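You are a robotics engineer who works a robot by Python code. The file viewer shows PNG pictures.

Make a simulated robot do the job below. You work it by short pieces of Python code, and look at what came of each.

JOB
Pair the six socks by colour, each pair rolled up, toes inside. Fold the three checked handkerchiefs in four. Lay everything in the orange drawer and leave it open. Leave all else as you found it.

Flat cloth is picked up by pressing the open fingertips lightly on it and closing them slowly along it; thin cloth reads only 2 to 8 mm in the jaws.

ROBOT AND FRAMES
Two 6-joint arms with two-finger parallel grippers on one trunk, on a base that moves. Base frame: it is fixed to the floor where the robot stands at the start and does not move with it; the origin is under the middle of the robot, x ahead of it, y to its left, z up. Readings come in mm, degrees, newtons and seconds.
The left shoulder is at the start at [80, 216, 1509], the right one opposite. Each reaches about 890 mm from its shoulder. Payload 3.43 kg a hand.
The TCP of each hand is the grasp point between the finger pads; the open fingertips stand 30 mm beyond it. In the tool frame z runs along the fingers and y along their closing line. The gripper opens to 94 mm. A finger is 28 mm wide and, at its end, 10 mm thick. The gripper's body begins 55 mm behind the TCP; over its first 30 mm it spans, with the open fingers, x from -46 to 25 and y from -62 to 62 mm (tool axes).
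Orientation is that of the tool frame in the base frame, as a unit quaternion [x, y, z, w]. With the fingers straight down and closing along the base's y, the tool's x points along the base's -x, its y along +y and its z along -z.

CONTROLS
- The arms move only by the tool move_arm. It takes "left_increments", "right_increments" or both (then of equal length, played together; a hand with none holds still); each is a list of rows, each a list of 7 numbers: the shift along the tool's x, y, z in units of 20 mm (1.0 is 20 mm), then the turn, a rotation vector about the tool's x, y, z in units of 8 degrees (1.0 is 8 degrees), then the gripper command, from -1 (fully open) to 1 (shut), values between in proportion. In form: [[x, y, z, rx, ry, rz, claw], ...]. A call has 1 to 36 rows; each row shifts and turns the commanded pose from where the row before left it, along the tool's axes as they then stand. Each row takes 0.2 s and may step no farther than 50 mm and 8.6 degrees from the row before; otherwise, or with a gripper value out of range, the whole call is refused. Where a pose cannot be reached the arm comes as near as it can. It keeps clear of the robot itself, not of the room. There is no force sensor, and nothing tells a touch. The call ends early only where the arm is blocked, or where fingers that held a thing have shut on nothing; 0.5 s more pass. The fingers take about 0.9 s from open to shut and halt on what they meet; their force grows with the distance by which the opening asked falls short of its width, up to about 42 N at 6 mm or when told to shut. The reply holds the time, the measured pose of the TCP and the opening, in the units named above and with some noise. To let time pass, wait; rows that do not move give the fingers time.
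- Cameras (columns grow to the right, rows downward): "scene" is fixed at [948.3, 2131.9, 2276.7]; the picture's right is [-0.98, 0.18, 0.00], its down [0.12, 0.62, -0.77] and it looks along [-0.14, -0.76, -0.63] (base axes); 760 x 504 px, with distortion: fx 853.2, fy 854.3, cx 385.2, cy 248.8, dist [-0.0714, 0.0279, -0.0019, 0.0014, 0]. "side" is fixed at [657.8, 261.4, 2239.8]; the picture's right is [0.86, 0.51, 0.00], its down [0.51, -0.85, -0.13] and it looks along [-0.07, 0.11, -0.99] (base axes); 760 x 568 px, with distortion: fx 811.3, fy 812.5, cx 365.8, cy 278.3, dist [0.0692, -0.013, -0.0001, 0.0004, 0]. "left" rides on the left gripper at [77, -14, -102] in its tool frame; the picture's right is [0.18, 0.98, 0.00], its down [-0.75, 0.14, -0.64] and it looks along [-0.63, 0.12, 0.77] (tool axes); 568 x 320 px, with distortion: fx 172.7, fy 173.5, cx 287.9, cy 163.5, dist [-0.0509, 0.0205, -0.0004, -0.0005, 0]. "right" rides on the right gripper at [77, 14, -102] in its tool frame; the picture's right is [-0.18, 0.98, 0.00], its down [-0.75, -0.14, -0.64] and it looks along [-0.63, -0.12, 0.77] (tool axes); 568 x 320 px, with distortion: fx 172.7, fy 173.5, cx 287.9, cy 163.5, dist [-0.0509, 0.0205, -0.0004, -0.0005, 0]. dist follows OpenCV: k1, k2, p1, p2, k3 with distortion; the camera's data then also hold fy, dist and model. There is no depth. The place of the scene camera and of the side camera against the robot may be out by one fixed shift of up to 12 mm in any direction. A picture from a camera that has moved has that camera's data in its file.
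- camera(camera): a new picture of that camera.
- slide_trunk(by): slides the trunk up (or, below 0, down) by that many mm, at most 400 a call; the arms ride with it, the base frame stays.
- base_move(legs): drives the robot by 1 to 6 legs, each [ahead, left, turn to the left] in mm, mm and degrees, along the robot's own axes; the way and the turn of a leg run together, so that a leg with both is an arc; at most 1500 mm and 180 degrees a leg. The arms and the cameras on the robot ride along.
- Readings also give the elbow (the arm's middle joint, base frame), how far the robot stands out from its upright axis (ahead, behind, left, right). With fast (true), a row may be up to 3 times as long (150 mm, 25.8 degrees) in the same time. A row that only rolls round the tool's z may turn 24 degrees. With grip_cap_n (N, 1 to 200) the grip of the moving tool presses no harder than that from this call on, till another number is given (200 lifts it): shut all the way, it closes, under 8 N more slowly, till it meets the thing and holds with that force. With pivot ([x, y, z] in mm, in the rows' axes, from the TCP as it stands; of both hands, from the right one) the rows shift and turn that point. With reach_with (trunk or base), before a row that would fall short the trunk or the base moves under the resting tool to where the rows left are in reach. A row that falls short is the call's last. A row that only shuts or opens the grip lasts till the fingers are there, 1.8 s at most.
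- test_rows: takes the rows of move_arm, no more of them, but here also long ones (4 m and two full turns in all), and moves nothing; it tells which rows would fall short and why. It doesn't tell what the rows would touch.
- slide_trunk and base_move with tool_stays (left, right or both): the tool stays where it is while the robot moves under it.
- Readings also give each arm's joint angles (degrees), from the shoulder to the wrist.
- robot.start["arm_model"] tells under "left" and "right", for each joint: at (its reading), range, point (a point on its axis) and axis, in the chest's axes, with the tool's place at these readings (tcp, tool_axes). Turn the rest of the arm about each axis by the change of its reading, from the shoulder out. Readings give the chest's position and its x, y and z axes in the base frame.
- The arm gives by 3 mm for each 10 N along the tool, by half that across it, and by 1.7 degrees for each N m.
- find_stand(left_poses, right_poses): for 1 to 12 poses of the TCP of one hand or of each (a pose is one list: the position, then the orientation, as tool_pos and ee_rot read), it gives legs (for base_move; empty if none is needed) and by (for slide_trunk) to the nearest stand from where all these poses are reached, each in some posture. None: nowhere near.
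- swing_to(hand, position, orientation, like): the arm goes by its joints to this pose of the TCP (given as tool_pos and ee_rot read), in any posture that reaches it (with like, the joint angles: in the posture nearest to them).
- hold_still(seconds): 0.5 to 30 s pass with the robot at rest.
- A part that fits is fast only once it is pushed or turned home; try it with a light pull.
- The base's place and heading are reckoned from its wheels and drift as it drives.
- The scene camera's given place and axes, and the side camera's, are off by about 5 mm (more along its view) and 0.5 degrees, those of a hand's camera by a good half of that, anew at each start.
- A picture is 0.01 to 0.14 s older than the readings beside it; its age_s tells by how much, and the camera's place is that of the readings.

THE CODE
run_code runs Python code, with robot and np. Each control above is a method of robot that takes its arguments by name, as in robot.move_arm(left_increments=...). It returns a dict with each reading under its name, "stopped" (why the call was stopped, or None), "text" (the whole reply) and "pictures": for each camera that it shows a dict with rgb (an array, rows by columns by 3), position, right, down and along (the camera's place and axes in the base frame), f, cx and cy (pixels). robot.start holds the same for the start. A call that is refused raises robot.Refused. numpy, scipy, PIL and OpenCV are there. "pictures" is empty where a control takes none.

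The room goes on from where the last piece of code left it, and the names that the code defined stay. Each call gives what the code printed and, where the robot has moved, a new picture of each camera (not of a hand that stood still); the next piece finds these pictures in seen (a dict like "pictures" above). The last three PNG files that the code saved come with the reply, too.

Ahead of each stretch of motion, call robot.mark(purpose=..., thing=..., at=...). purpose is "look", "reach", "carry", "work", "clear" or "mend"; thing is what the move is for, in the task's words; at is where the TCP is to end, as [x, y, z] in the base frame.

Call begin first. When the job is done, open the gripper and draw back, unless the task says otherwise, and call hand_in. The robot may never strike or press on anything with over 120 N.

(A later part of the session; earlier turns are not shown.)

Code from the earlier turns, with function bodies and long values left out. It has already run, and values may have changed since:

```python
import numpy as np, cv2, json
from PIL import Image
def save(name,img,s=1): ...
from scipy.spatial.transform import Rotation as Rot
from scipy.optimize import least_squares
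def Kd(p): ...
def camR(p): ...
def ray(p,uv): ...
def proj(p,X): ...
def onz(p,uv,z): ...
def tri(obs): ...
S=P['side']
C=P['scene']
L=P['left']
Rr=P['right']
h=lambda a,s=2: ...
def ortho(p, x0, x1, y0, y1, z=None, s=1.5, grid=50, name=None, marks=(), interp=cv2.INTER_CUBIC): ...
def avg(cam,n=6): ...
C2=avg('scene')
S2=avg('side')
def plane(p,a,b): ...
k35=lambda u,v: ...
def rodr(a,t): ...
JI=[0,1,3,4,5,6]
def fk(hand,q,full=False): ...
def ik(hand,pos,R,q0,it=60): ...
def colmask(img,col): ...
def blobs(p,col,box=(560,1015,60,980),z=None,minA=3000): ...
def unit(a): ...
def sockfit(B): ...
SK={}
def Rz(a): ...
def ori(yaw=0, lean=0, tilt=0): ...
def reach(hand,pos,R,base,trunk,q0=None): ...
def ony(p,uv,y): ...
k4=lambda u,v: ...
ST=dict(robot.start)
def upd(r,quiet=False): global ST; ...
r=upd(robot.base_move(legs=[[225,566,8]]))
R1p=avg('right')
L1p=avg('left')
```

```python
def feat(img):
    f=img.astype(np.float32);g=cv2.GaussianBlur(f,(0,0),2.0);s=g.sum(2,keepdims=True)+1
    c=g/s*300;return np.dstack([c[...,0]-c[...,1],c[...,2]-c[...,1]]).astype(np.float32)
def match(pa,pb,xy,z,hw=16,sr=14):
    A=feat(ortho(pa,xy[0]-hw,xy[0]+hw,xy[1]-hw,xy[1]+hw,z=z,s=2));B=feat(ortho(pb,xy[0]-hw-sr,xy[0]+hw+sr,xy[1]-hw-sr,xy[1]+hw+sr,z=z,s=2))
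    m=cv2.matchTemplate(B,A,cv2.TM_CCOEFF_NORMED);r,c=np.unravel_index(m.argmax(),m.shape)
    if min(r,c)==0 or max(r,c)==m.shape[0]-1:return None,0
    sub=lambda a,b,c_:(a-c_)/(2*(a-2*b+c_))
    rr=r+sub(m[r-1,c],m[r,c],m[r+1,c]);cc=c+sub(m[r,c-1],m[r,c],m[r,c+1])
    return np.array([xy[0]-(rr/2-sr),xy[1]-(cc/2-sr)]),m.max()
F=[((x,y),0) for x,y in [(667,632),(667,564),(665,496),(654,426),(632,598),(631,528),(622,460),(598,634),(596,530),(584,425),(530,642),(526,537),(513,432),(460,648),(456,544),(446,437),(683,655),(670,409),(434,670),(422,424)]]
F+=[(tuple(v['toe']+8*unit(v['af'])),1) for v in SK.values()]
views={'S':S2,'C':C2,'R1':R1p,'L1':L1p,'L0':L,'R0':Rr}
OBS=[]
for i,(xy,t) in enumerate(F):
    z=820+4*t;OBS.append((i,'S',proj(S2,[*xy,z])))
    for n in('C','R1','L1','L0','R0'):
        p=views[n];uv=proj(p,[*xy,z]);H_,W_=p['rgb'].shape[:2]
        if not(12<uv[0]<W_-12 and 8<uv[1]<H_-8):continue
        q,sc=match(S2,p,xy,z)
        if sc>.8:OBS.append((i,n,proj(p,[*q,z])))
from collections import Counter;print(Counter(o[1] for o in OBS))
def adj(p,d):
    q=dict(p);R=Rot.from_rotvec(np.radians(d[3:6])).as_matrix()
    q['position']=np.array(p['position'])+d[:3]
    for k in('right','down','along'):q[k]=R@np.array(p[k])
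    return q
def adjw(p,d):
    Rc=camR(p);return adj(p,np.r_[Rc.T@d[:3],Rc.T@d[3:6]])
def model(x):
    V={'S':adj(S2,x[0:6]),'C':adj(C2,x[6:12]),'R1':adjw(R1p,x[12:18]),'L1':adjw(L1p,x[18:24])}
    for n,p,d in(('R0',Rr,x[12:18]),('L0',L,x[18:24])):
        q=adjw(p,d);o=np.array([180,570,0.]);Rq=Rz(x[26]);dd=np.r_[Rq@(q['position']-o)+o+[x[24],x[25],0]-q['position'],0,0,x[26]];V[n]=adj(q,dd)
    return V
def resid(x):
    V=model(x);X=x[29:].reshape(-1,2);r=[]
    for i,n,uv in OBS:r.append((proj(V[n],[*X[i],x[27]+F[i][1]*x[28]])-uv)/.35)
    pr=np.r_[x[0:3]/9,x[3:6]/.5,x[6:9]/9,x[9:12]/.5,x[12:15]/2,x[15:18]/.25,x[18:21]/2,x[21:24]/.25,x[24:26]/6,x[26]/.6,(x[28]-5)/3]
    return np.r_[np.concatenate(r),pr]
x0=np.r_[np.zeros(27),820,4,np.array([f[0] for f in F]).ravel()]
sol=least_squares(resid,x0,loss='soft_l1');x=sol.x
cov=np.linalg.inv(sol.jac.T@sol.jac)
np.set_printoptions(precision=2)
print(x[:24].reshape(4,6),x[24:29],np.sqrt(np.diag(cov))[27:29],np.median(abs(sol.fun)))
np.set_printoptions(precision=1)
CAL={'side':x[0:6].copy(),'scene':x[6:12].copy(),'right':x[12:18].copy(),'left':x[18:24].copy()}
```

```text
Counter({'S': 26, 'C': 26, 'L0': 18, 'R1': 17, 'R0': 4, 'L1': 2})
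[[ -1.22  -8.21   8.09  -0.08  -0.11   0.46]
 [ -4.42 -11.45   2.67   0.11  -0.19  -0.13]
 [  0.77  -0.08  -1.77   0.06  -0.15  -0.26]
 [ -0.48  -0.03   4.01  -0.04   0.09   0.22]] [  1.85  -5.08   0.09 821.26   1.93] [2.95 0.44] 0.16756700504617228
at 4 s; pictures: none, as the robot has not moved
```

```python
from scipy.interpolate import PchipInterpolator as Pch
def cal(cam,p): return adj(p,CAL[cam]) if cam in('side','scene') else adjw(p,CAL[cam])
def pic(cam,n=3): return cal(cam,avg(cam,n))
def meas(hd): return np.array(ST[hd+'_tool_pos'],float),Rot.from_quat(ST[hd+'_ee_rot']).as_matrix()
def jq(hd): return np.array(ST[hd+'_joint angles'])[JI]
CMD={hd:[*meas(hd),94.] for hd in('left','right')}
def sync(hd): CMD[hd][0],CMD[hd][1]=meas(hd)
def tip(pt,R): return np.array(pt,float)-30*R[:,2]     # TCP for fingertip centre at pt
def chest(dz=0): return np.array(ST['chest position'])+[0,0,dz],Rot.from_matrix(np.array(ST['chest axes']).T).as_matrix()
def sample(start,wps,ns):
    P_=[start[0]];Rs=[start[1]];G=[start[2]]
    for w in wps:
        P_.append(P_[-1] if w[0] is None else np.array(w[0],float));Rs.append(Rs[-1] if w[1] is None else w[1]);G.append(G[-1] if (len(w)<3 or w[2] is None) else w[2])
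    T=np.r_[0,np.cumsum(ns)].astype(float);t=np.arange(1,int(T[-1])+1)
    Te=np.r_[-1,T,T[-1]+1]
    ext=lambda A:np.concatenate([A[:1],A,A[-1:]])
    pos=Pch(Te,ext(np.array(P_)))(t)
    dv=[Rot.from_matrix(Rs[i].T@Rs[i+1]).as_rotvec() for i in range(len(wps))]
    out=[]
    for k,tt in enumerate(t):
        i=min(np.searchsorted(T,tt-1e-9)-1,len(wps)-1);f=(tt-T[i])/(T[i+1]-T[i])
        out.append((pos[k],Rs[i]@Rot.from_rotvec(dv[i]*f).as_matrix(),G[i]+(G[i+1]-G[i])*f))
    return out
def torows(start,path):
    p,R=start[0],start[1];rows=[]
    for q,Rq,g in path:
        rows.append([*(R.T@(q-p)/20),*(np.degrees(Rot.from_matrix(R.T@Rq).as_rotvec())/8),float(np.clip(1-2*g/94,-1,1))]);p,R=q,Rq
    return np.array(rows)
def plan(left=None,right=None,v=200,w=40,n=None,start=None):
    W={k:x for k,x in(('left',left),('right',right)) if x};start=start or CMD
    m=len(next(iter(W.values())));v=np.broadcast_to(v,(m,));ns=np.ones(m,int)
    if n is not None: ns=np.maximum(ns,[a or 1 for a in np.broadcast_to(np.array(n,object),(m,))])
    for hd,wps in W.items():
        p,R=start[hd][0],start[hd][1]
        for i,wp in enumerate(wps):
            q=p if wp[0] is None else np.array(wp[0],float);Rq=R if wp[1] is None else wp[1]
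            ns[i]=max(ns[i],np.ceil(np.linalg.norm(q-p)/(v[i]*.2)-1e-6),np.ceil(np.degrees(Rot.from_matrix(R.T@Rq).magnitude())/(w*.2)-1e-6));p,R=q,Rq
    while True:
        paths={hd:sample(start[hd],wps,ns) for hd,wps in W.items()};rows={hd:torows(start[hd],paths[hd]) for hd in W}
        big=np.max([np.linalg.norm(r[:,:3],axis=1)*20 for r in rows.values()],0)
        if big.max()<=49.5:break
        ns[np.searchsorted(np.cumsum(ns),big.argmax(),side='right')]+=1
    return paths,rows
def check(paths,dz=0,q0=None,pr=True):
    o,Rb=chest(dz);ok=True;info={}
    for hd,path in paths.items():
        q=jq(hd) if not q0 else q0[hd];Q=[];E=[];EZ=[]
        for p,R,g in path:
            q,e=ik(hd,Rb.T@(p-o),Rb.T@R,q);Q.append(q);E.append(e);EZ.append((Rb@fk(hd,q,True)[2][2]+o)[2])
        Q=np.array(Q);info[hd]=Q
        if max(E)>1.5:ok=False
        if pr:print(hd,'rows',len(path),'err %.1f@%d'%(max(E),np.argmax(E)),'qmin',Q.min(0).round(),'qmax',Q.max(0).round(),'dq',np.abs(np.diff(Q,axis=0)).max().round() if len(Q)>1 else 0,'elbowz',round(min(EZ)))
    return ok,info
def go(left=None,right=None,v=200,w=40,n=None,cap=None,dry=False,force=False,quiet=False):
    paths,rows=plan(left,right,v,w,n)
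    ok,_=check(paths,pr=dry or not quiet)
    if dry:return ok
    if not ok and not force: raise RuntimeError('out of reach by model')
    N=len(next(iter(rows.values())));k=int(np.ceil(N/36));cut=np.linspace(0,N,k+1).astype(int)
    for a,b in zip(cut[:-1],cut[1:]):
        kw={hd+'_increments':r[a:b].round(5).tolist() for hd,r in rows.items()}
        if cap is not None:kw['grip_cap_n']=cap
        r=robot.move_arm(**kw);upd(r,True)
        for hd in rows:CMD[hd]=list(paths[hd][b-1])
        if r['stopped']:
            print('STOPPED',r['stopped'])
            for hd in rows:sync(hd)
            raise RuntimeError('stopped')
    for hd in rows:
        p,R=meas(hd);print(' ',hd,'t',r['clock'],p,'dev',p-CMD[hd][0],'rot %.1f'%np.degrees(Rot.from_matrix(R.T@CMD[hd][1]).magnitude()),'open',ST[hd+'_opening'],'chest z',ST['chest position'][2])
    return r
Sc=cal('side',S2)
SK={}
for col in('red','green','blue'):
    for i,B in enumerate(blobs(Sc,col,z=825)):SK[col[0].upper()+str(i+1)]=sockfit(B)
for k,v in SK.items():print(k,{a:np.round(b,1).tolist() for a,b in v.items()})
def gp(v,z,ll,lr,df=50,dl=80):
    Rl=ori(v['af'],ll);Rr_=ori(v['al'],lr)
    return (tip([*(v['toe']+df*unit(v['af'])),z],Rl),Rl),(tip([*(v['cuff']-dl*unit(v['al'])),z],Rr_),Rr_)
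for dz in(-200,-240,-280):
    o,Rb=chest(dz);print(dz)
    for k,v in SK.items():
        s=k
        for z in(824,920):
            for j,hd in enumerate(('left','right')):
                good=[]
                for lean in range(-10,61,5):
                    p,R=gp(v,z,lean,lean)[j];pl=Rb.T@(p-o);az=np.degrees(np.arctan2(pl[1]-(216 if j==0 else -216),pl[0]-80))
                    q,e=ik(hd,pl,Rb.T@R,[az if j==0 else -az,35,70,0,-90,0])
                    if e<1 and q[2]>18 and abs(q[4])<113:good.append(lean)
                s+=f'  {hd[0]}{z}:{(good[0],good[-1]) if good else None}'
        print('  ',s)
```

```text
R1 {'heel': [848.2, 781.4], 'al': -1.8, 'af': -58.5, 'cuff': [1003.1, 776.4], 'toe': [760.1, 925.2], 'Ll': 155.0, 'Lf': 168.7, 'area': 19155}
R2 {'heel': [814.0, 256.4], 'al': -2.9, 'af': -60.0, 'cuff': [969.6, 248.5], 'toe': [729.6, 402.5], 'Ll': 155.8, 'Lf': 168.7, 'area': 19241}
G1 {'heel': [832.9, 518.5], 'al': -1.1, 'af': -57.6, 'cuff': [988.1, 515.5], 'toe': [742.4, 661.0], 'Ll': 155.3, 'Lf': 168.9, 'area': 19252}
G2 {'heel': [803.6, 127.1], 'al': -6.3, 'af': -62.3, 'cuff': [957.5, 110.2], 'toe': [725.0, 277.0], 'Ll': 154.8, 'Lf': 169.3, 'area': 19319}
B1 {'heel': [834.4, 652.1], 'al': -6.8, 'af': -63.7, 'cuff': [987.6, 633.9], 'toe': [760.1, 802.4], 'Ll': 154.3, 'Lf': 167.7, 'area': 18500}
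B2 {'heel': [818.4, 389.2], 'al': -5.9, 'af': -62.9, 'cuff': [972.8, 373.1], 'toe': [742.3, 538.2], 'Ll': 155.2, 'Lf': 167.4, 'area': 18543}
-200
   R1  l824:(-10, 60)  r824:None  l920:(10, 60)  r920:(30, 60)
   R2  l824:(15, 60)  r824:(-5, 60)  l920:(10, 60)  r920:(-10, 60)
   G1  l824:(-10, 60)  r824:(0, 60)  l920:(5, 60)  r920:(-5, 60)
   G2  l824:None  r824:(0, 60)  l920:(35, 60)  r920:(-5, 60)
   B1  l824:(-10, 60)  r824:(10, 60)  l920:(15, 60)  r920:(5, 60)
   B2  l824:(0, 60)  r824:(-5, 60)  l920:(-10, 60)  r920:(-10, 60)
-240
   R1  l824:(-10, 60)  r824:(40, 60)  l920:(25, 60)  r920:(25, 60)
   R2  l824:(15, 60)  r824:(-10, 60)  l920:(5, 60)  r920:(5, 60)
   G1  l824:(-10, 60)  r824:(-5, 60)  l920:(15, 60)  r920:(-10, 60)
   G2  l824:(40, 60)  r824:(0, 60)  l920:(30, 60)  r920:(-5, 60)
   B1  l824:(-10, 60)  r824:(10, 60)  l920:(25, 60)  r920:(0, 60)
   B2  l824:(-5, 60)  r824:(-10, 60)  l920:(-10, 60)  r920:(10, 60)
-280
   R1  l824:(0, 60)  r824:(35, 60)  l920:(40, 60)  r920:(25, 60)
   R2  l824:(10, 60)  r824:(-10, 60)  l920:(5, 60)  r920:(15, 60)
   G1  l824:(-5, 60)  r824:(-5, 60)  l920:(25, 60)  r920:(-10, 60)
   G2  l824:(35, 60)  r824:(-5, 60)  l920:(25, 60)  r920:(-10, 60)
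   B1  l824:(5, 60)  r824:(5, 60)  l920:(35, 60)  r920:(0, 60)
   B2  l824:(-10, 60)  r824:(-10, 60)  l920:(15, 60)  r920:(20, 60)
at 4 s; pictures: none, as the robot has not moved
```

```python
for hd in CMD: sync(hd)
(pl,Rl),(pr,Rr_)=gp(SK['B1'],868,8,14,df=48,dl=78)
up=np.array([0,0,220.])
robot.mark(purpose='reach',thing='blue sock',at=pl.round().tolist())
go(left=[(pl+up,Rl,42)],right=[(pr+up,Rr_,42)],v=210)
r=upd(robot.slide_trunk(by=-220))
for hd in CMD: CMD[hd][0]=CMD[hd][0]-up; print(hd,meas(hd)[0]-CMD[hd][0])
print(ST['chest position'],ST['chest axes'])
```

```text
left rows 13 err 6.4@5 qmin [ -10.    9.   79.    1. -115.  -60.] qmax [  34.   34.  106.    8. -109.  -39.] dq 6.0 elbowz 1157
right rows 13 err 0.2@11 qmin [ -27.   21.   48.   -8. -100.   28.] qmax [-17.  50.  81.  -1. -87.  33.] dq 5.0 elbowz 1183
Traceback (most recent call last):
  File "code12", line 6, in <module>
    go(left=[(pl+up,Rl,42)],right=[(pr+up,Rr_,42)],v=210)
    ~~^^^^^^^^^^^^^^^^^^^^^^^^^^^^^^^^^^^^^^^^^^^^^^^^^^^
  File "code11", line 59, in go
    if not ok and not force: raise RuntimeError('out of reach by model')
                             ^^^^^^^^^^^^^^^^^^^^^^^^^^^^^^^^^^^^^^^^^^^
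RuntimeError: out of reach by model
at 4 s; pictures: none, as the robot has not moved
```

```python
def mid(hd,p,R,f=.5,dz=0,out=0):
    a,Ra=CMD[hd][0],CMD[hd][1];q=a+(np.array(p)-a)*f+[0,0,dz]
    Rm=Ra@Rot.from_rotvec(Rot.from_matrix(Ra.T@R).as_rotvec()*f).as_matrix()
    return q,outl(hd,q,Rm,out)
def shoulder(hd):
    o,Rb=chest();return o+Rb@np.array([80,216 if hd=='left' else -216,0])
def outl(hd,p,R,a):
    d=np.array(p)-shoulder(hd);d[2]=0;d/=np.linalg.norm(d)
    return Rot.from_rotvec(np.radians(a)*np.cross(d,[0,0,1])).as_matrix()@R
go(left=[(*mid('left',pl+up,Rl,out=7),68),(pl+up,Rl,42)],right=[(*mid('right',pr+up,Rr_),68),(pr+up,Rr_,42)],v=210)
r=upd(robot.slide_trunk(by=-220))
for hd in CMD: CMD[hd][0]=CMD[hd][0]-up; print(hd,meas(hd)[0]-CMD[hd][0])
print(ST['chest position'],ST['chest axes'])
```

```text
left rows 12 err 0.3@0 qmin [ -10.    8.   79.    1. -113.  -60.] qmax [  34.   34.  109.    8. -109.  -39.] dq 6.0 elbowz 1155
right rows 12 err 0.3@1 qmin [ -27.   21.   48.   -8. -100.   28.] qmax [-17.  50.  81.  -1. -87.  33.] dq 5.0 elbowz 1183
  left t 6.5 [ 780.2  764.9 1117.5] dev [ 0.7  1.8 -0.2] rot 0.3 open 41.9 chest z 1508.4
  right t 6.5 [ 903.7  646.2 1116.8] dev [ 0.8  2.3 -0.3] rot 0.3 open 41.5 chest z 1508.4
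t 9.6 stopped: None
  left [779.7, 764.4, 899.0] open 41.9 q [-10.5, 34.2, 0.0, 79.3, 7.6, -109.6, -59.8]
  right [902.8, 646.3, 897.4] open 41.5 q [-17.1, 50.6, 0.0, 47.9, -7.7, -86.9, 32.6]
left [0.2 1.3 1.3]
right [-0.1  2.4  0.3]
[182.3, 576.3, 1288.0] [[0.9871, 0.1602, 0.0001], [-0.1602, 0.9871, 0.0], [-0.0001, 0.0, 1.0]]
at 10 s; pictures: scene, right, left, side
```

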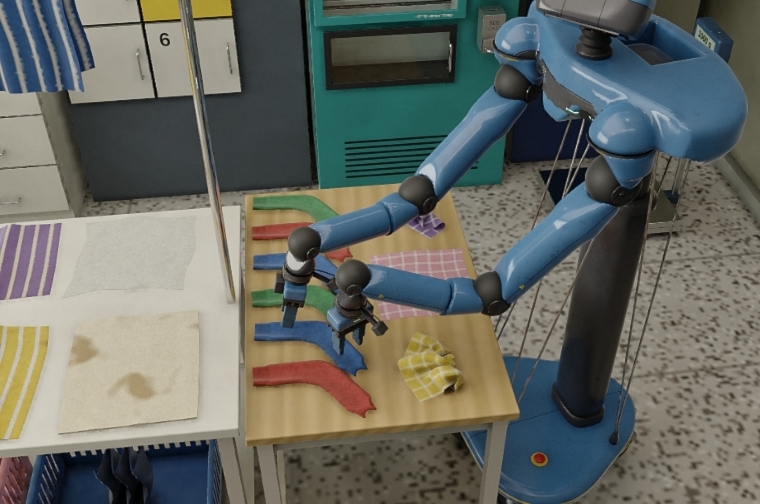

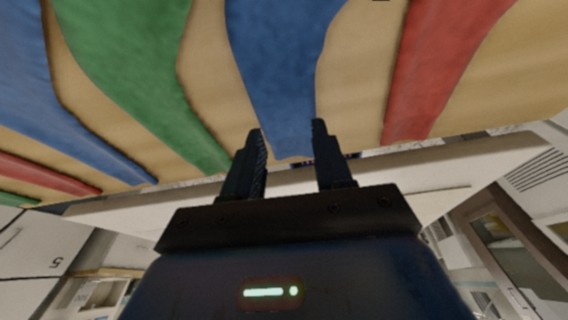

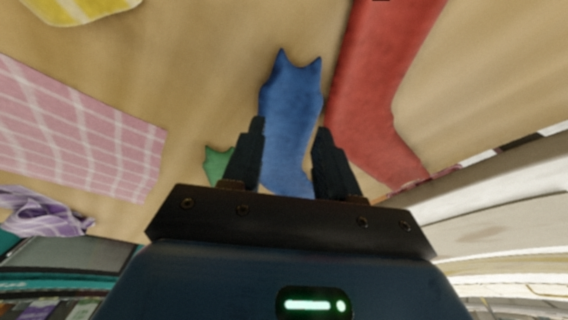

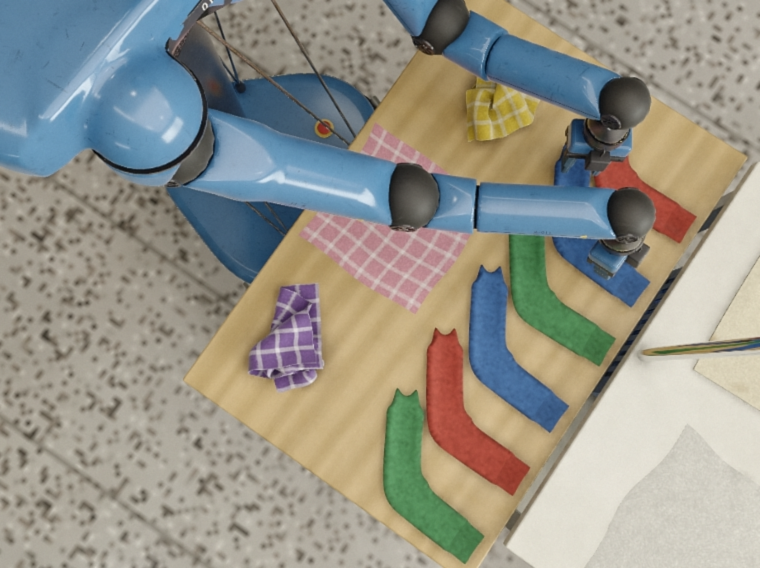

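```python
Lp=pic('left');Rp=pic('right')
def tipof(hd):p,R=meas(hd);return p+30*R[:,2]
mk=[tipof('left'),tipof('right')]
a=ortho(Lp,640,1020,520,950,z=824,s=1.7,name='t1.png',marks=mk);b=ortho(Rp,640,1020,520,950,z=824,s=1.7,name='t2.png',marks=mk);c=ortho(Sc,640,1020,520,950,z=824,s=1.7,name='t3.png',marks=mk)
def cat(names,out):
    ims=[Image.open(n) for n in names];im=Image.new('RGB',(sum(i.width for i in ims),max(i.height for i in ims)));x=0
    for i in ims:im.paste(i,(x,0));x+=i.width
    im.save(out)
import os
cat(['t1.png','t2.png','t3.png'],'a.png')
for f in('t1.png','t2.png','t3.png'):os.remove(f)
for z in(816,820,824):
    print(z,[ (np.round(match(Sc,Lp,xy,z)[0]-xy,1) if match(Sc,Lp,xy,z)[1]>.7 else None) for xy in [np.array(a,float) for a in[(667,625),(667,556),(632,590),(598,626),(596,522),(683,647),(762,797),(745,657)]]])
save('b.png',Rp['rgb'][0:230],2.7)
```

```text
816 [array([-1. , -9.8]), array([ -1.3, -12.6]), array([ -2.1, -10.4]), array([-3.2, -9.7]), array([ -2.9, -12.5]), array([-0.5, -8.9]), array([ 1. , -5.4]), array([  0.3, -11.4])]
820 [array([ 0.3, -3.6]), array([ 0. , -4.8]), array([ 0.2, -3.4]), array([-0.2, -3.5]), array([ 0.1, -4. ]), array([ 0.7, -3.2]), array([ 0.6, -2.8]), array([ 0.2, -5.6])]
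824 [array([1.7, 2.6]), array([1.3, 2.9]), array([2.5, 3.7]), array([2.8, 2.8]), array([3.1, 4.5]), array([1.9, 2.6]), array([ 0.2, -0.1]), array([0. , 0.2])]
at 10 s; pictures: b.png
```

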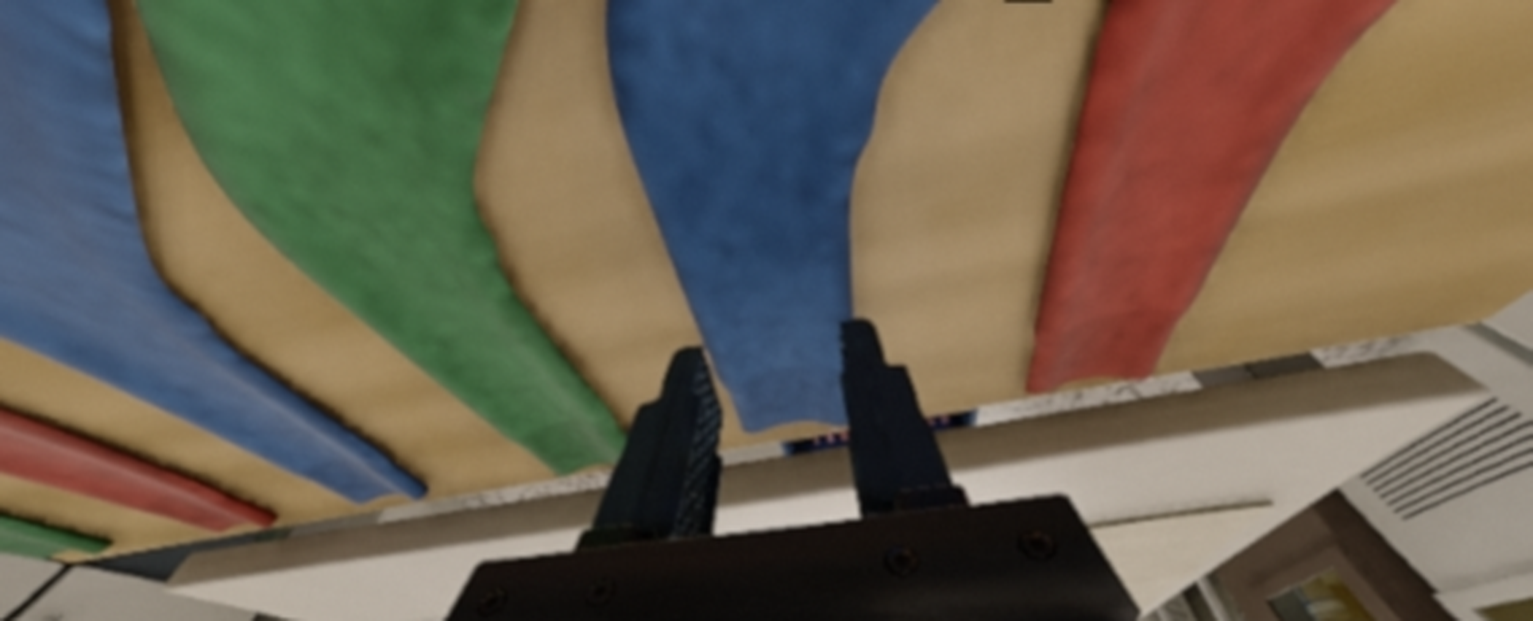

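```python
ZT=821.
for hd in CMD: sync(hd)
def low(R,g=0):  # how far the lowest fingertip corner is under the tip centre
    return 14*abs(R[2,0])+(g/2+10)*abs(R[2,1])
def at(xy,z,R,g=0): return tip([xy[0],xy[1],z+low(R,g)],R)
v=SK['B1'];fl=v['toe']+48*unit(v['af']);lg=v['cuff']-78*unit(v['al'])
Rl=ori(v['af'],3);Rr_=ori(v['al'],13)
robot.mark(purpose='reach',thing='blue sock',at=at(fl,823,Rl).round().tolist())
go(left=[(at(fl,832,Rl),Rl,42),(at(fl,823,Rl),Rl,42)],right=[(at(lg,832,Rr_),Rr_,42),(at(lg,823,Rr_),Rr_,42)],n=[3,2])
```

```text
left rows 5 err 0.2@0 qmin [ -12.   34.   71.    3. -109.  -60.] qmax [ -11.   34.   78.    6. -104.  -60.] dq 3.0 elbowz 1009
right rows 5 err 0.3@2 qmin [-17.  51.  38.  -8. -86.  33.] qmax [-17.  52.  46.  -7. -79.  33.] dq 3.0 elbowz 1088
  left t 11.0 [780.5 761.1 853.3] dev [-0.2  0.3 -0.4] rot 0.4 open 41.7 chest z 1288.0
  right t 11.0 [903.9 643.1 855.3] dev [ 0.5 -0.8 -0.1] rot 0.3 open 41.5 chest z 1288.0
at 11 s; pictures: scene, right, left, side
```

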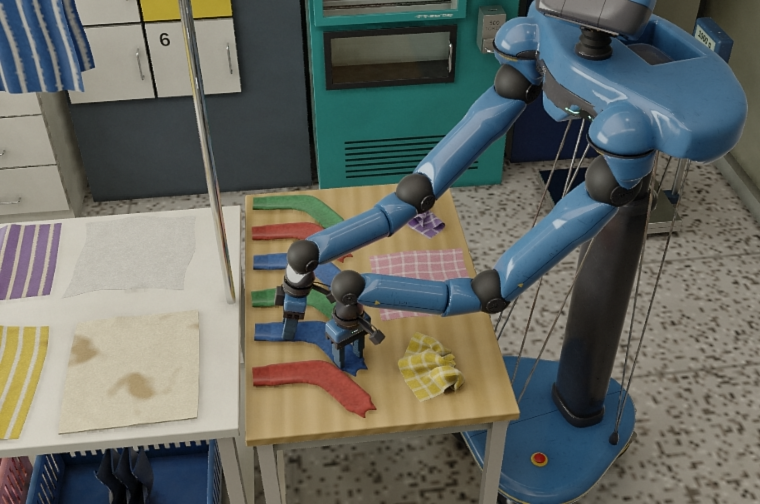

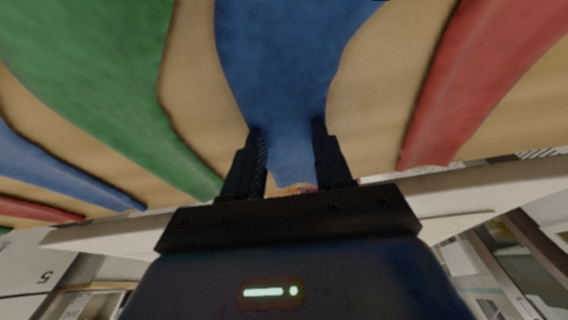

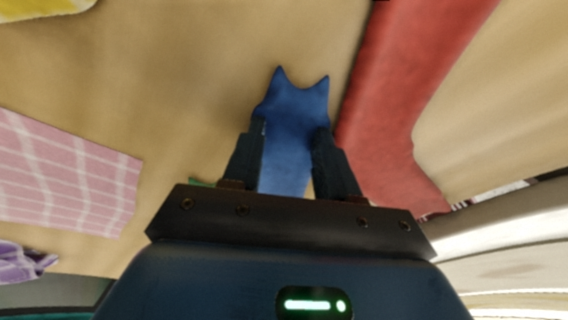

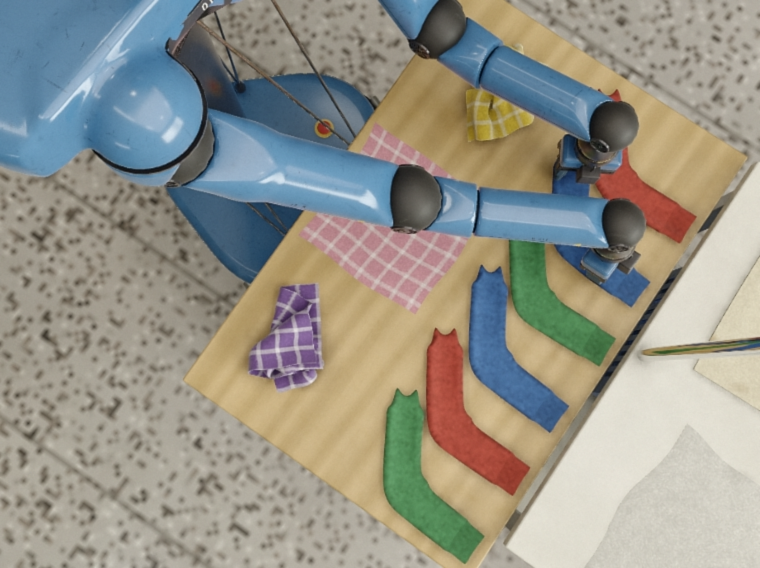

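```python
go(left=[(at(fl,821,Rl),Rl,42),(None,None,0),(None,None,0)],right=[(at(lg,821,Rr_),Rr_,42),(None,None,0),(None,None,0)],n=[1,6,2])
Lp=pic('left');Rp=pic('right');Cp=pic('scene')
save('a.png',np.vstack([Lp['rgb'][20:210,140:440],Rp['rgb'][20:210,140:440]]),4);save('b.png',Cp['rgb'][270:400,240:400],7)
```

```text
left rows 9 err 0.0@0 qmin [ -13.   34.   71.    3. -104.  -60.] qmax [ -13.   34.   71.    3. -104.  -60.] dq 0.0 elbowz 1009
right rows 9 err 0.0@0 qmin [-17.  52.  38.  -7. -79.  33.] qmax [-17.  52.  38.  -7. -79.  33.] dq 0.0 elbowz 1093
  left t 16.2 [780.7 760.7 853.1] dev [ 0.  -0.1  1.4] rot 0.5 open 3.4 chest z 1287.9
  right t 16.2 [903.7 643.8 854.7] dev [ 0.3 -0.1  1.3] rot 0.7 open 3.4 chest z 1287.9
at 16 s; pictures: scene, right, left, side, a.png, b.png
```

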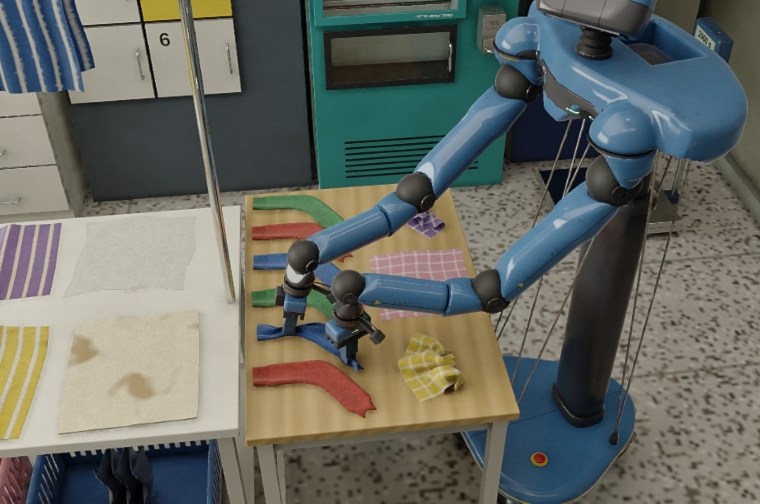

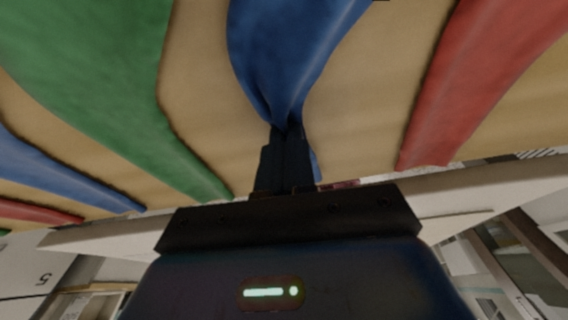

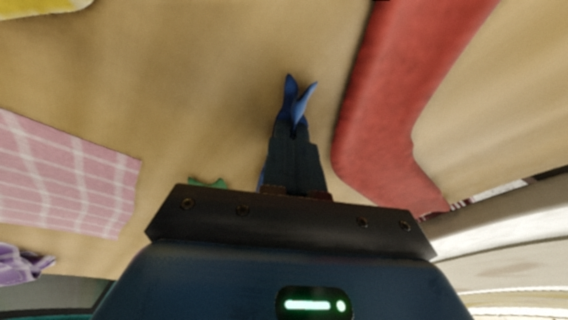

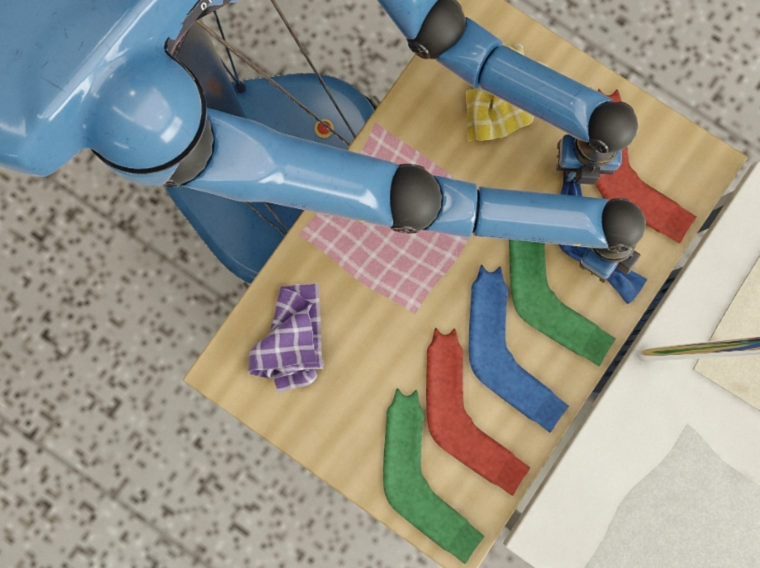

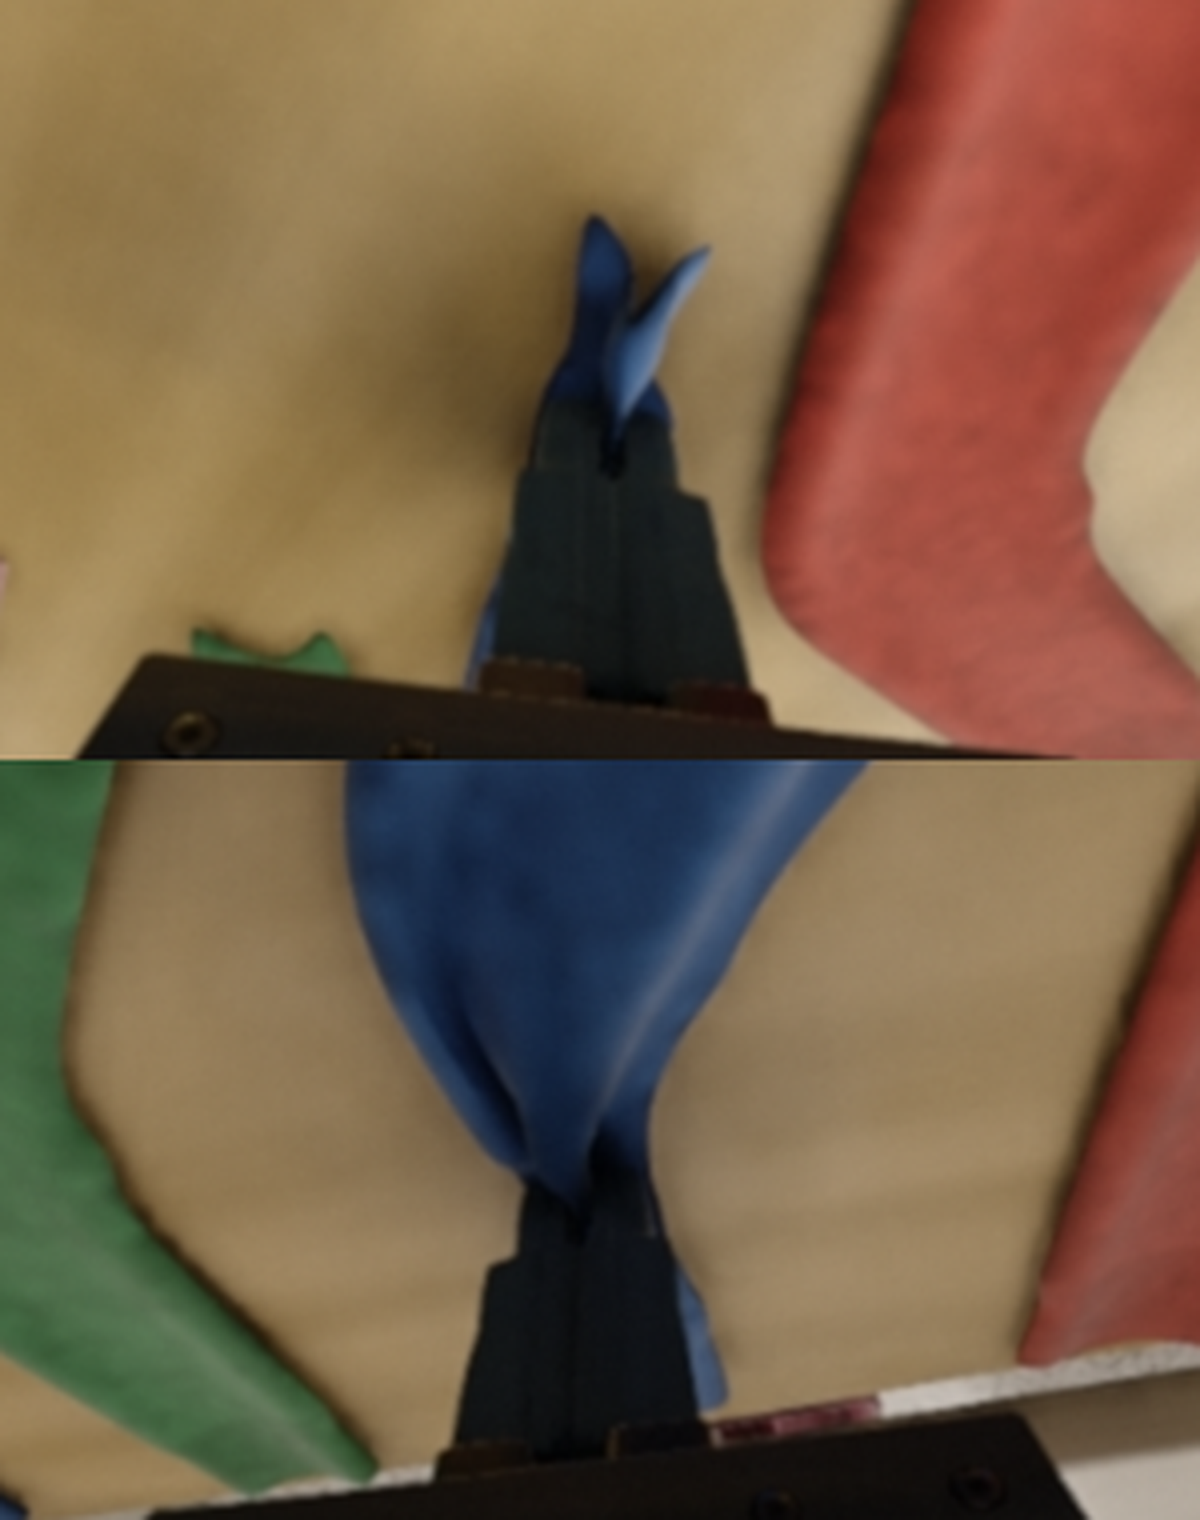

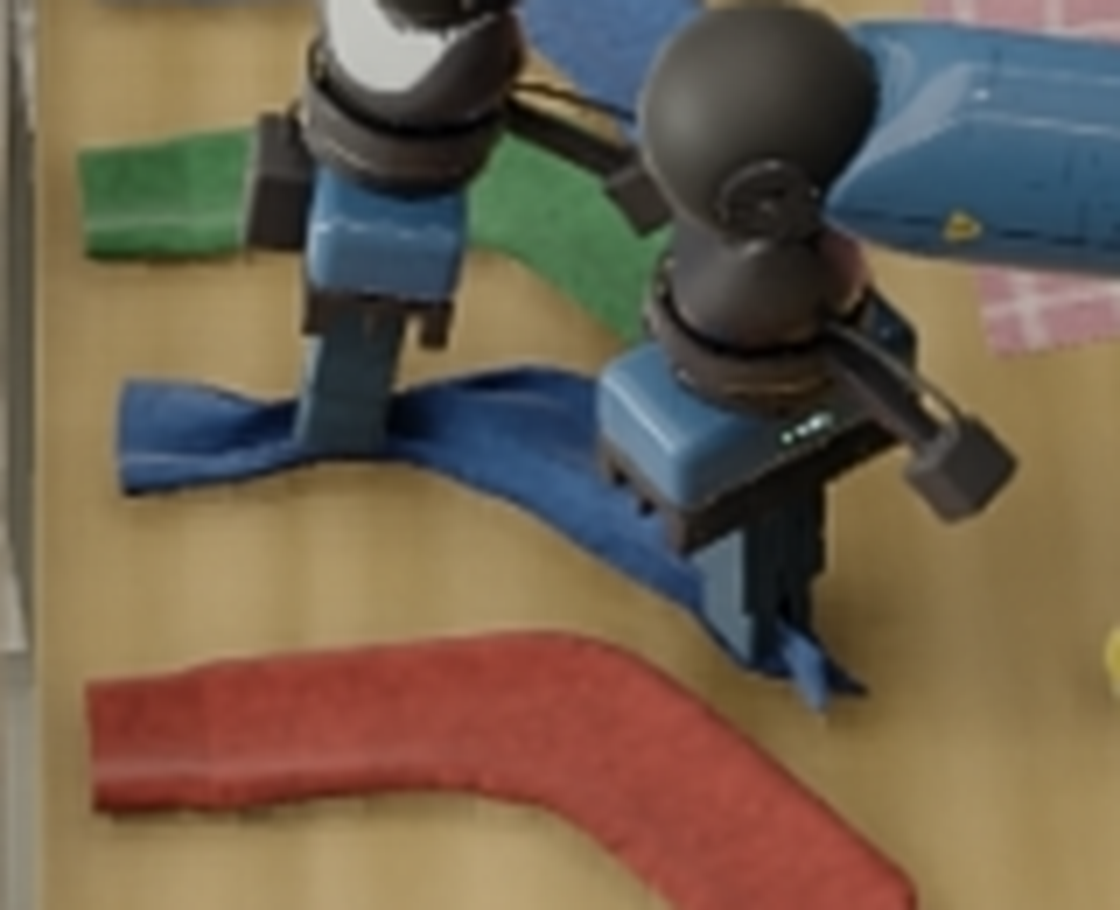

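```python
def pts2(v,df=48,dl=78):return v['toe']+df*unit(v['af']),v['cuff']-dl*unit(v['al'])
v2=SK['B2'];fl2,lg2=pts2(v2)
Rl1=ori(v['af'],10);Rl2=ori(v2['af'],6);Rr2=ori(v2['al'],12)
robot.mark(purpose='carry',thing='blue sock',at=at(fl2,865,Rl2).round().tolist())
go(left=[(at(fl+(fl2-fl)*.08,880,Rl1),Rl1),(at(fl+(fl2-fl)*.55,897,Rl1),Rl1),(at(fl2,872,Rl2),Rl2)],
   right=[(at(lg+(lg2-lg)*.08,880,Rr_),Rr_),(at(lg+(lg2-lg)*.55,897,Rr_),Rr_),(at(lg2,872,Rr2),Rr2)],v=130)
def look(box=None,cams=('left','right'),s=2.0,z=824,scn=None,ss=6):
    global Lp,Rp,Sp,Cp
    Sp=pic('side');Cp=pic('scene')
    if cams:
        ims=[]
        for c in cams:
            p=pic(c);ims.append(p['rgb'][0:230,60:508])
            if c=='left':Lp=p
            else:Rp=p
        save('a.png',np.vstack(ims),3)
    if box:
        ortho(Sp,*box,z=z,s=s,name='b.png')
        cs=np.array([[x,y,zz] for x in box[:2] for y in box[2:] for zz in(820,scn or 900)]);uv=proj(Cp,cs)
        u0,v0=np.maximum(uv.min(0),0).astype(int);u1,v1=uv.max(0).astype(int)
        crop=Cp['rgb'][v0:v1,u0:u1];save('c.png',crop,min(ss,1300/max(crop.shape[:2])))
look((680,1020,300,620),s=3)
```

```text
left rows 13 err 0.2@3 qmin [ -38.   34.   60.    3. -111.  -60.] qmax [ -12.   45.   82.    9. -100.  -34.] dq 5.0 elbowz 1008
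right rows 13 err 0.1@12 qmin [ -16.   36.   42.   -7. -102.    7.] qmax [  8.  51.  77.  -1. -82.  33.] dq 7.0 elbowz 1018
  left t 19.4 [763.7 499.1 902.1] dev [ 1.   0.8 -1.2] rot 0.2 open 3.4 chest z 1287.9
  right t 19.4 [889.  381.6 901.4] dev [ 0.  -0.3 -2.9] rot 0.4 open 3.4 chest z 1287.9
at 19 s; pictures: scene, right, left, side, a.png, b.png, c.png
```

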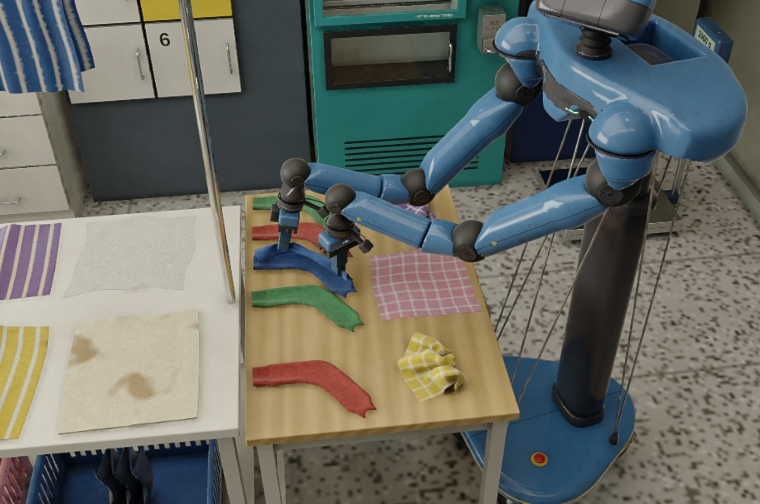

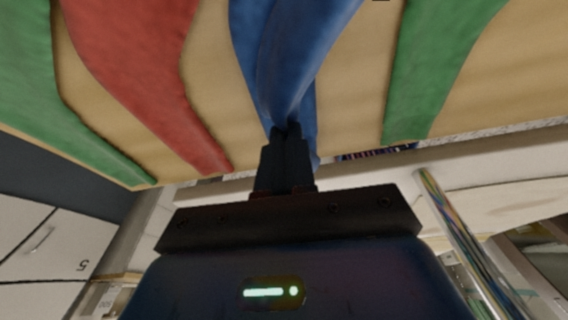

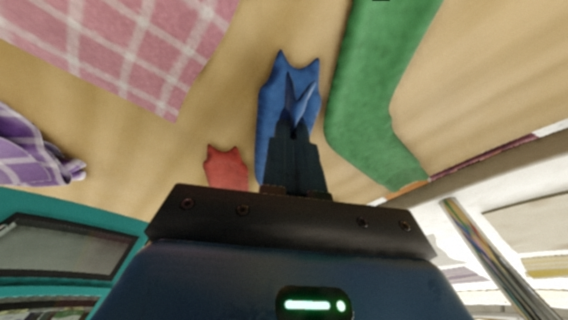

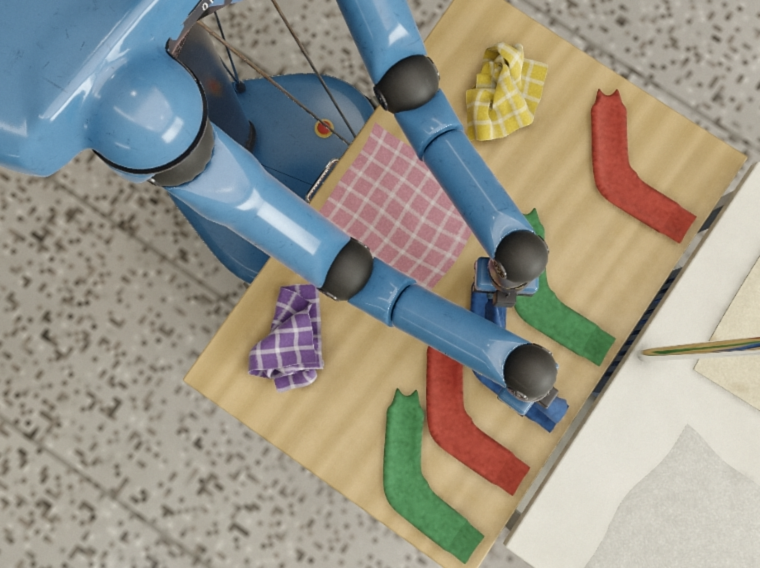

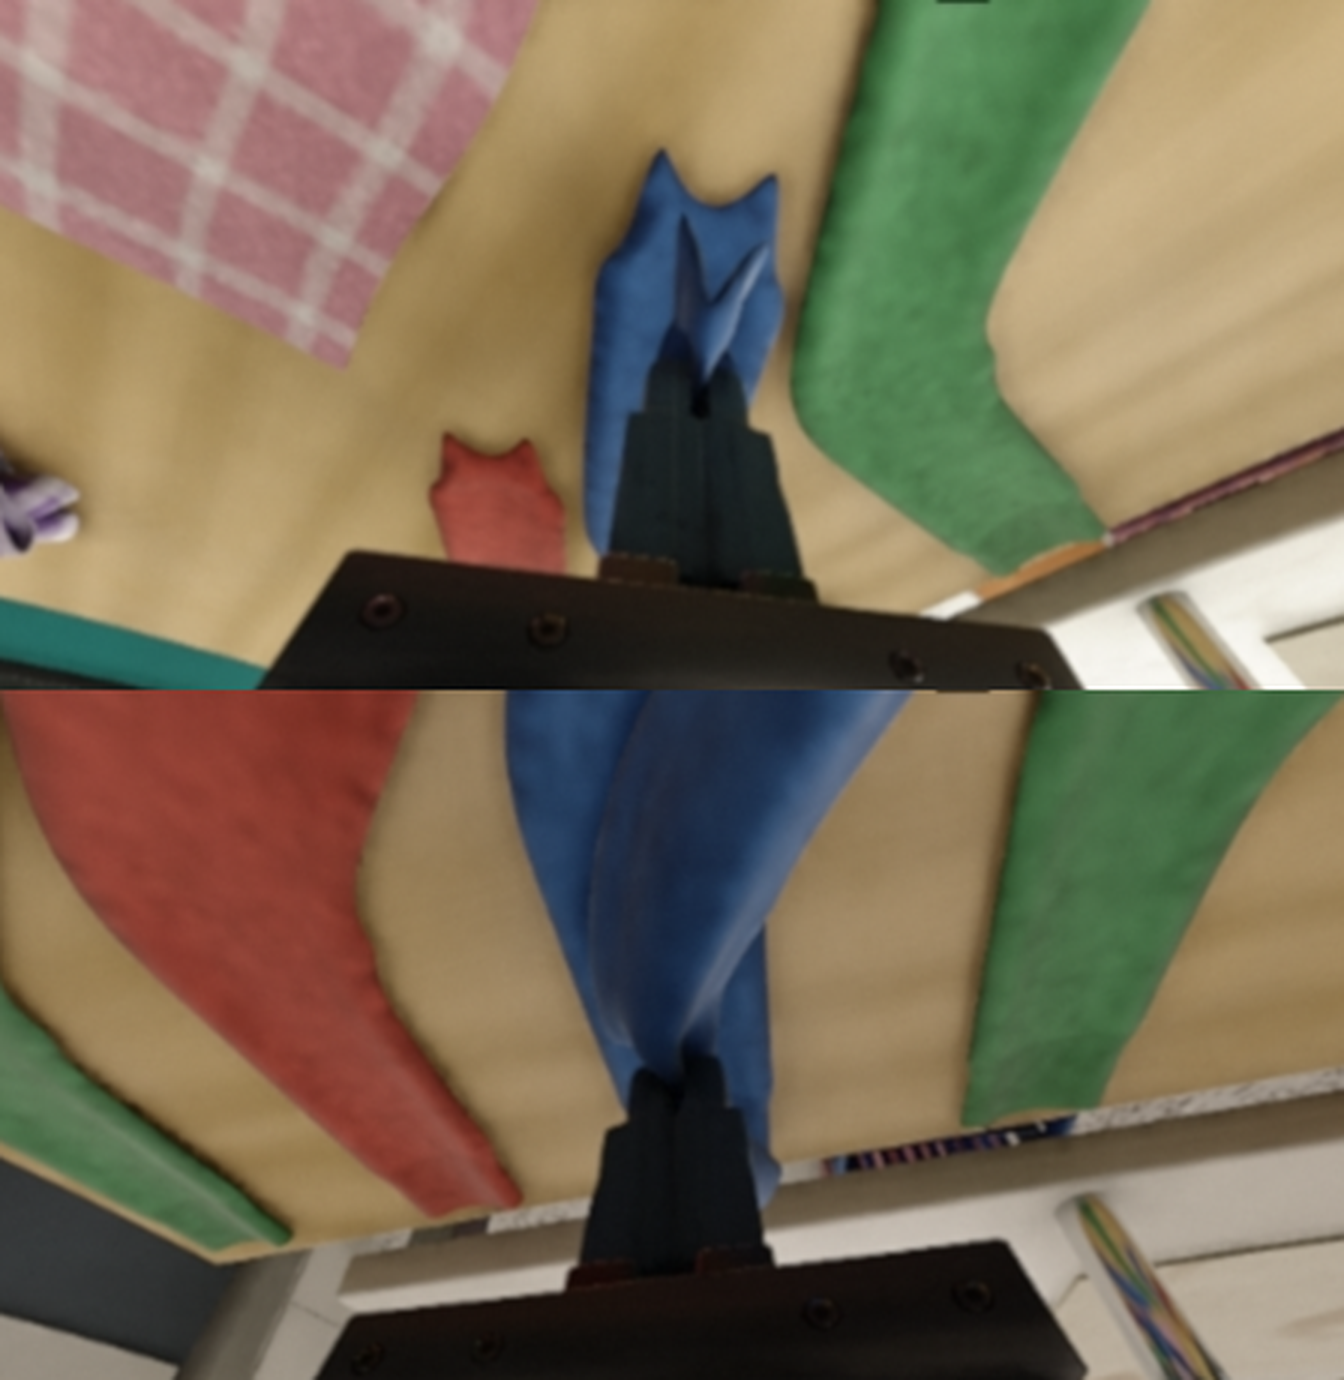

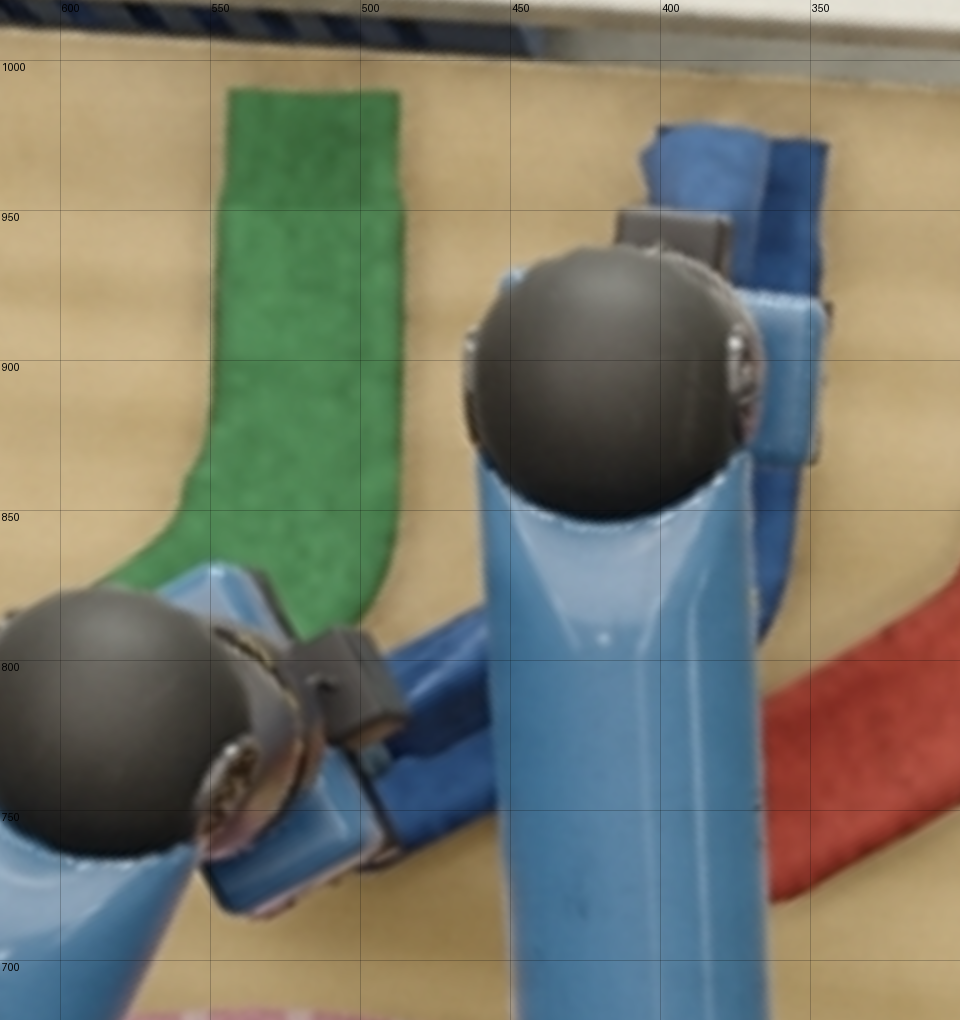

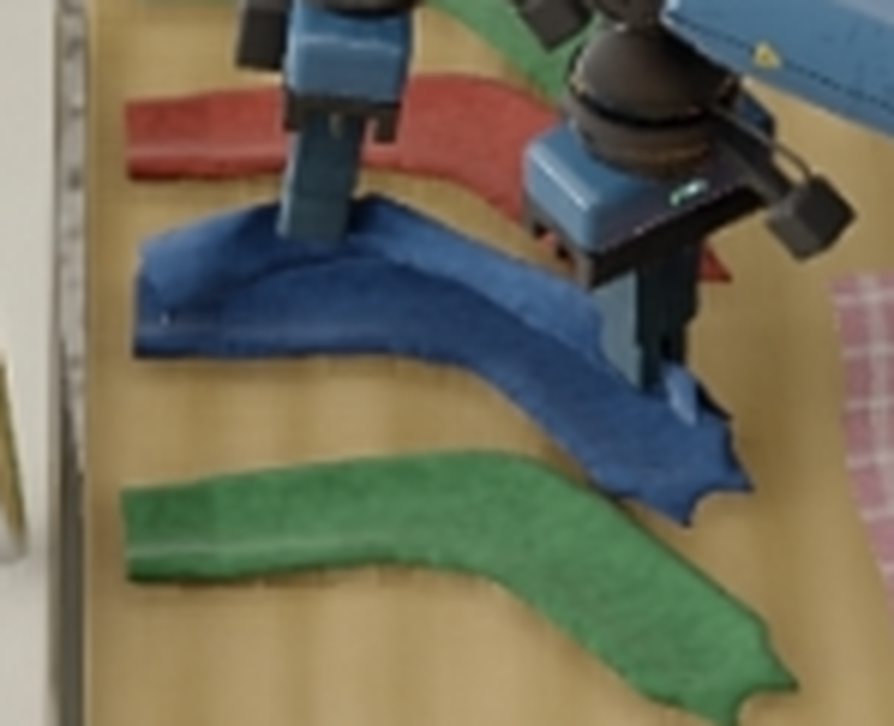

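```python
MNT={}
for hd in('left','right'):
    p=robot.start['pictures'][hd];Rt=Rot.from_quat(robot.start[hd+'_ee_rot']).as_matrix()
    MNT[hd]=(np.array([77,-14 if hd=='left' else 14,-102.]),camR(p)@Rt)
def now(hd,n=3):
    ps=[robot.camera(camera=hd)['pictures'][hd] for _ in range(n)]
    Rt=Rot.from_matrix([camR(p).T@MNT[hd][1] for p in ps]).mean().as_matrix()
    return np.mean([p['position'] for p in ps],0)-Rt@MNT[hd][0],Rt
for hd in CMD: print(hd,now(hd)[0]-CMD[hd][0])
Rl3=ori(v2['af'],3)
robot.mark(purpose='carry',thing='blue sock',at=at(fl2,825,Rl3).round().tolist())
go(left=[(at(fl2,835,Rl3),Rl3),(at(fl2,825,Rl3),Rl3)],right=[(at(lg2,835,Rr2),Rr2),(at(lg2,825,Rr2),Rr2)],n=[3,2])
robot.mark(purpose='clear',thing='blue sock',at=at(fl2,870,Rl3).round().tolist())
go(left=[(None,None,42),(None,None,42),(at(fl2,868,Rl2),Rl2,42)],right=[(None,None,42),(None,None,42),(at(lg2,868,Rr2),Rr2,42)],n=[5,2,3])
look((680,1020,300,620),s=3)
```

```text
left [ 0.8 -0.  -2. ]
right [ 0.3  0.9 -3.7]
left rows 5 err 0.1@0 qmin [ -38.   45.   49.    2. -100.  -34.] qmax [-38.  47.  58.   3. -93. -34.] dq 4.0 elbowz 1060
right rows 5 err 0.2@2 qmin [  8.  34.  71.  -1. -99.   7.] qmax [  8.  36.  76.  -1. -93.   7.] dq 2.0 elbowz 1009
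  left t 20.8 [764.4 497.3 855.9] dev [1.  0.4 0.2] rot 0.2 open 3.4 chest z 1288.0
  right t 20.8 [888.8 381.8 856.6] dev [-0.2 -0.1 -0.7] rot 0.5 open 3.4 chest z 1288.0
left rows 10 err 0.3@9 qmin [ -38.   45.   49.    2. -100.  -34.] qmax [-38.  47.  60.   3. -93. -34.] dq 5.0 elbowz 1058
right rows 10 err 0.2@7 qmin [   8.   34.   71.   -1. -100.    7.] qmax [  8.  36.  76.  -1. -93.   7.] dq 3.0 elbowz 1010
  left t 29.0 [763.8 498.3 898.7] dev [ 1.1  0.  -0.6] rot 0.4 open 42.3 chest z 1287.9
  right t 29.0 [888.7 381.4 897.8] dev [-0.3 -0.5 -2.5] rot 0.6 open 41.9 chest z 1287.9
at 29 s; pictures: scene, right, left, side, a.png, b.png, c.png
```

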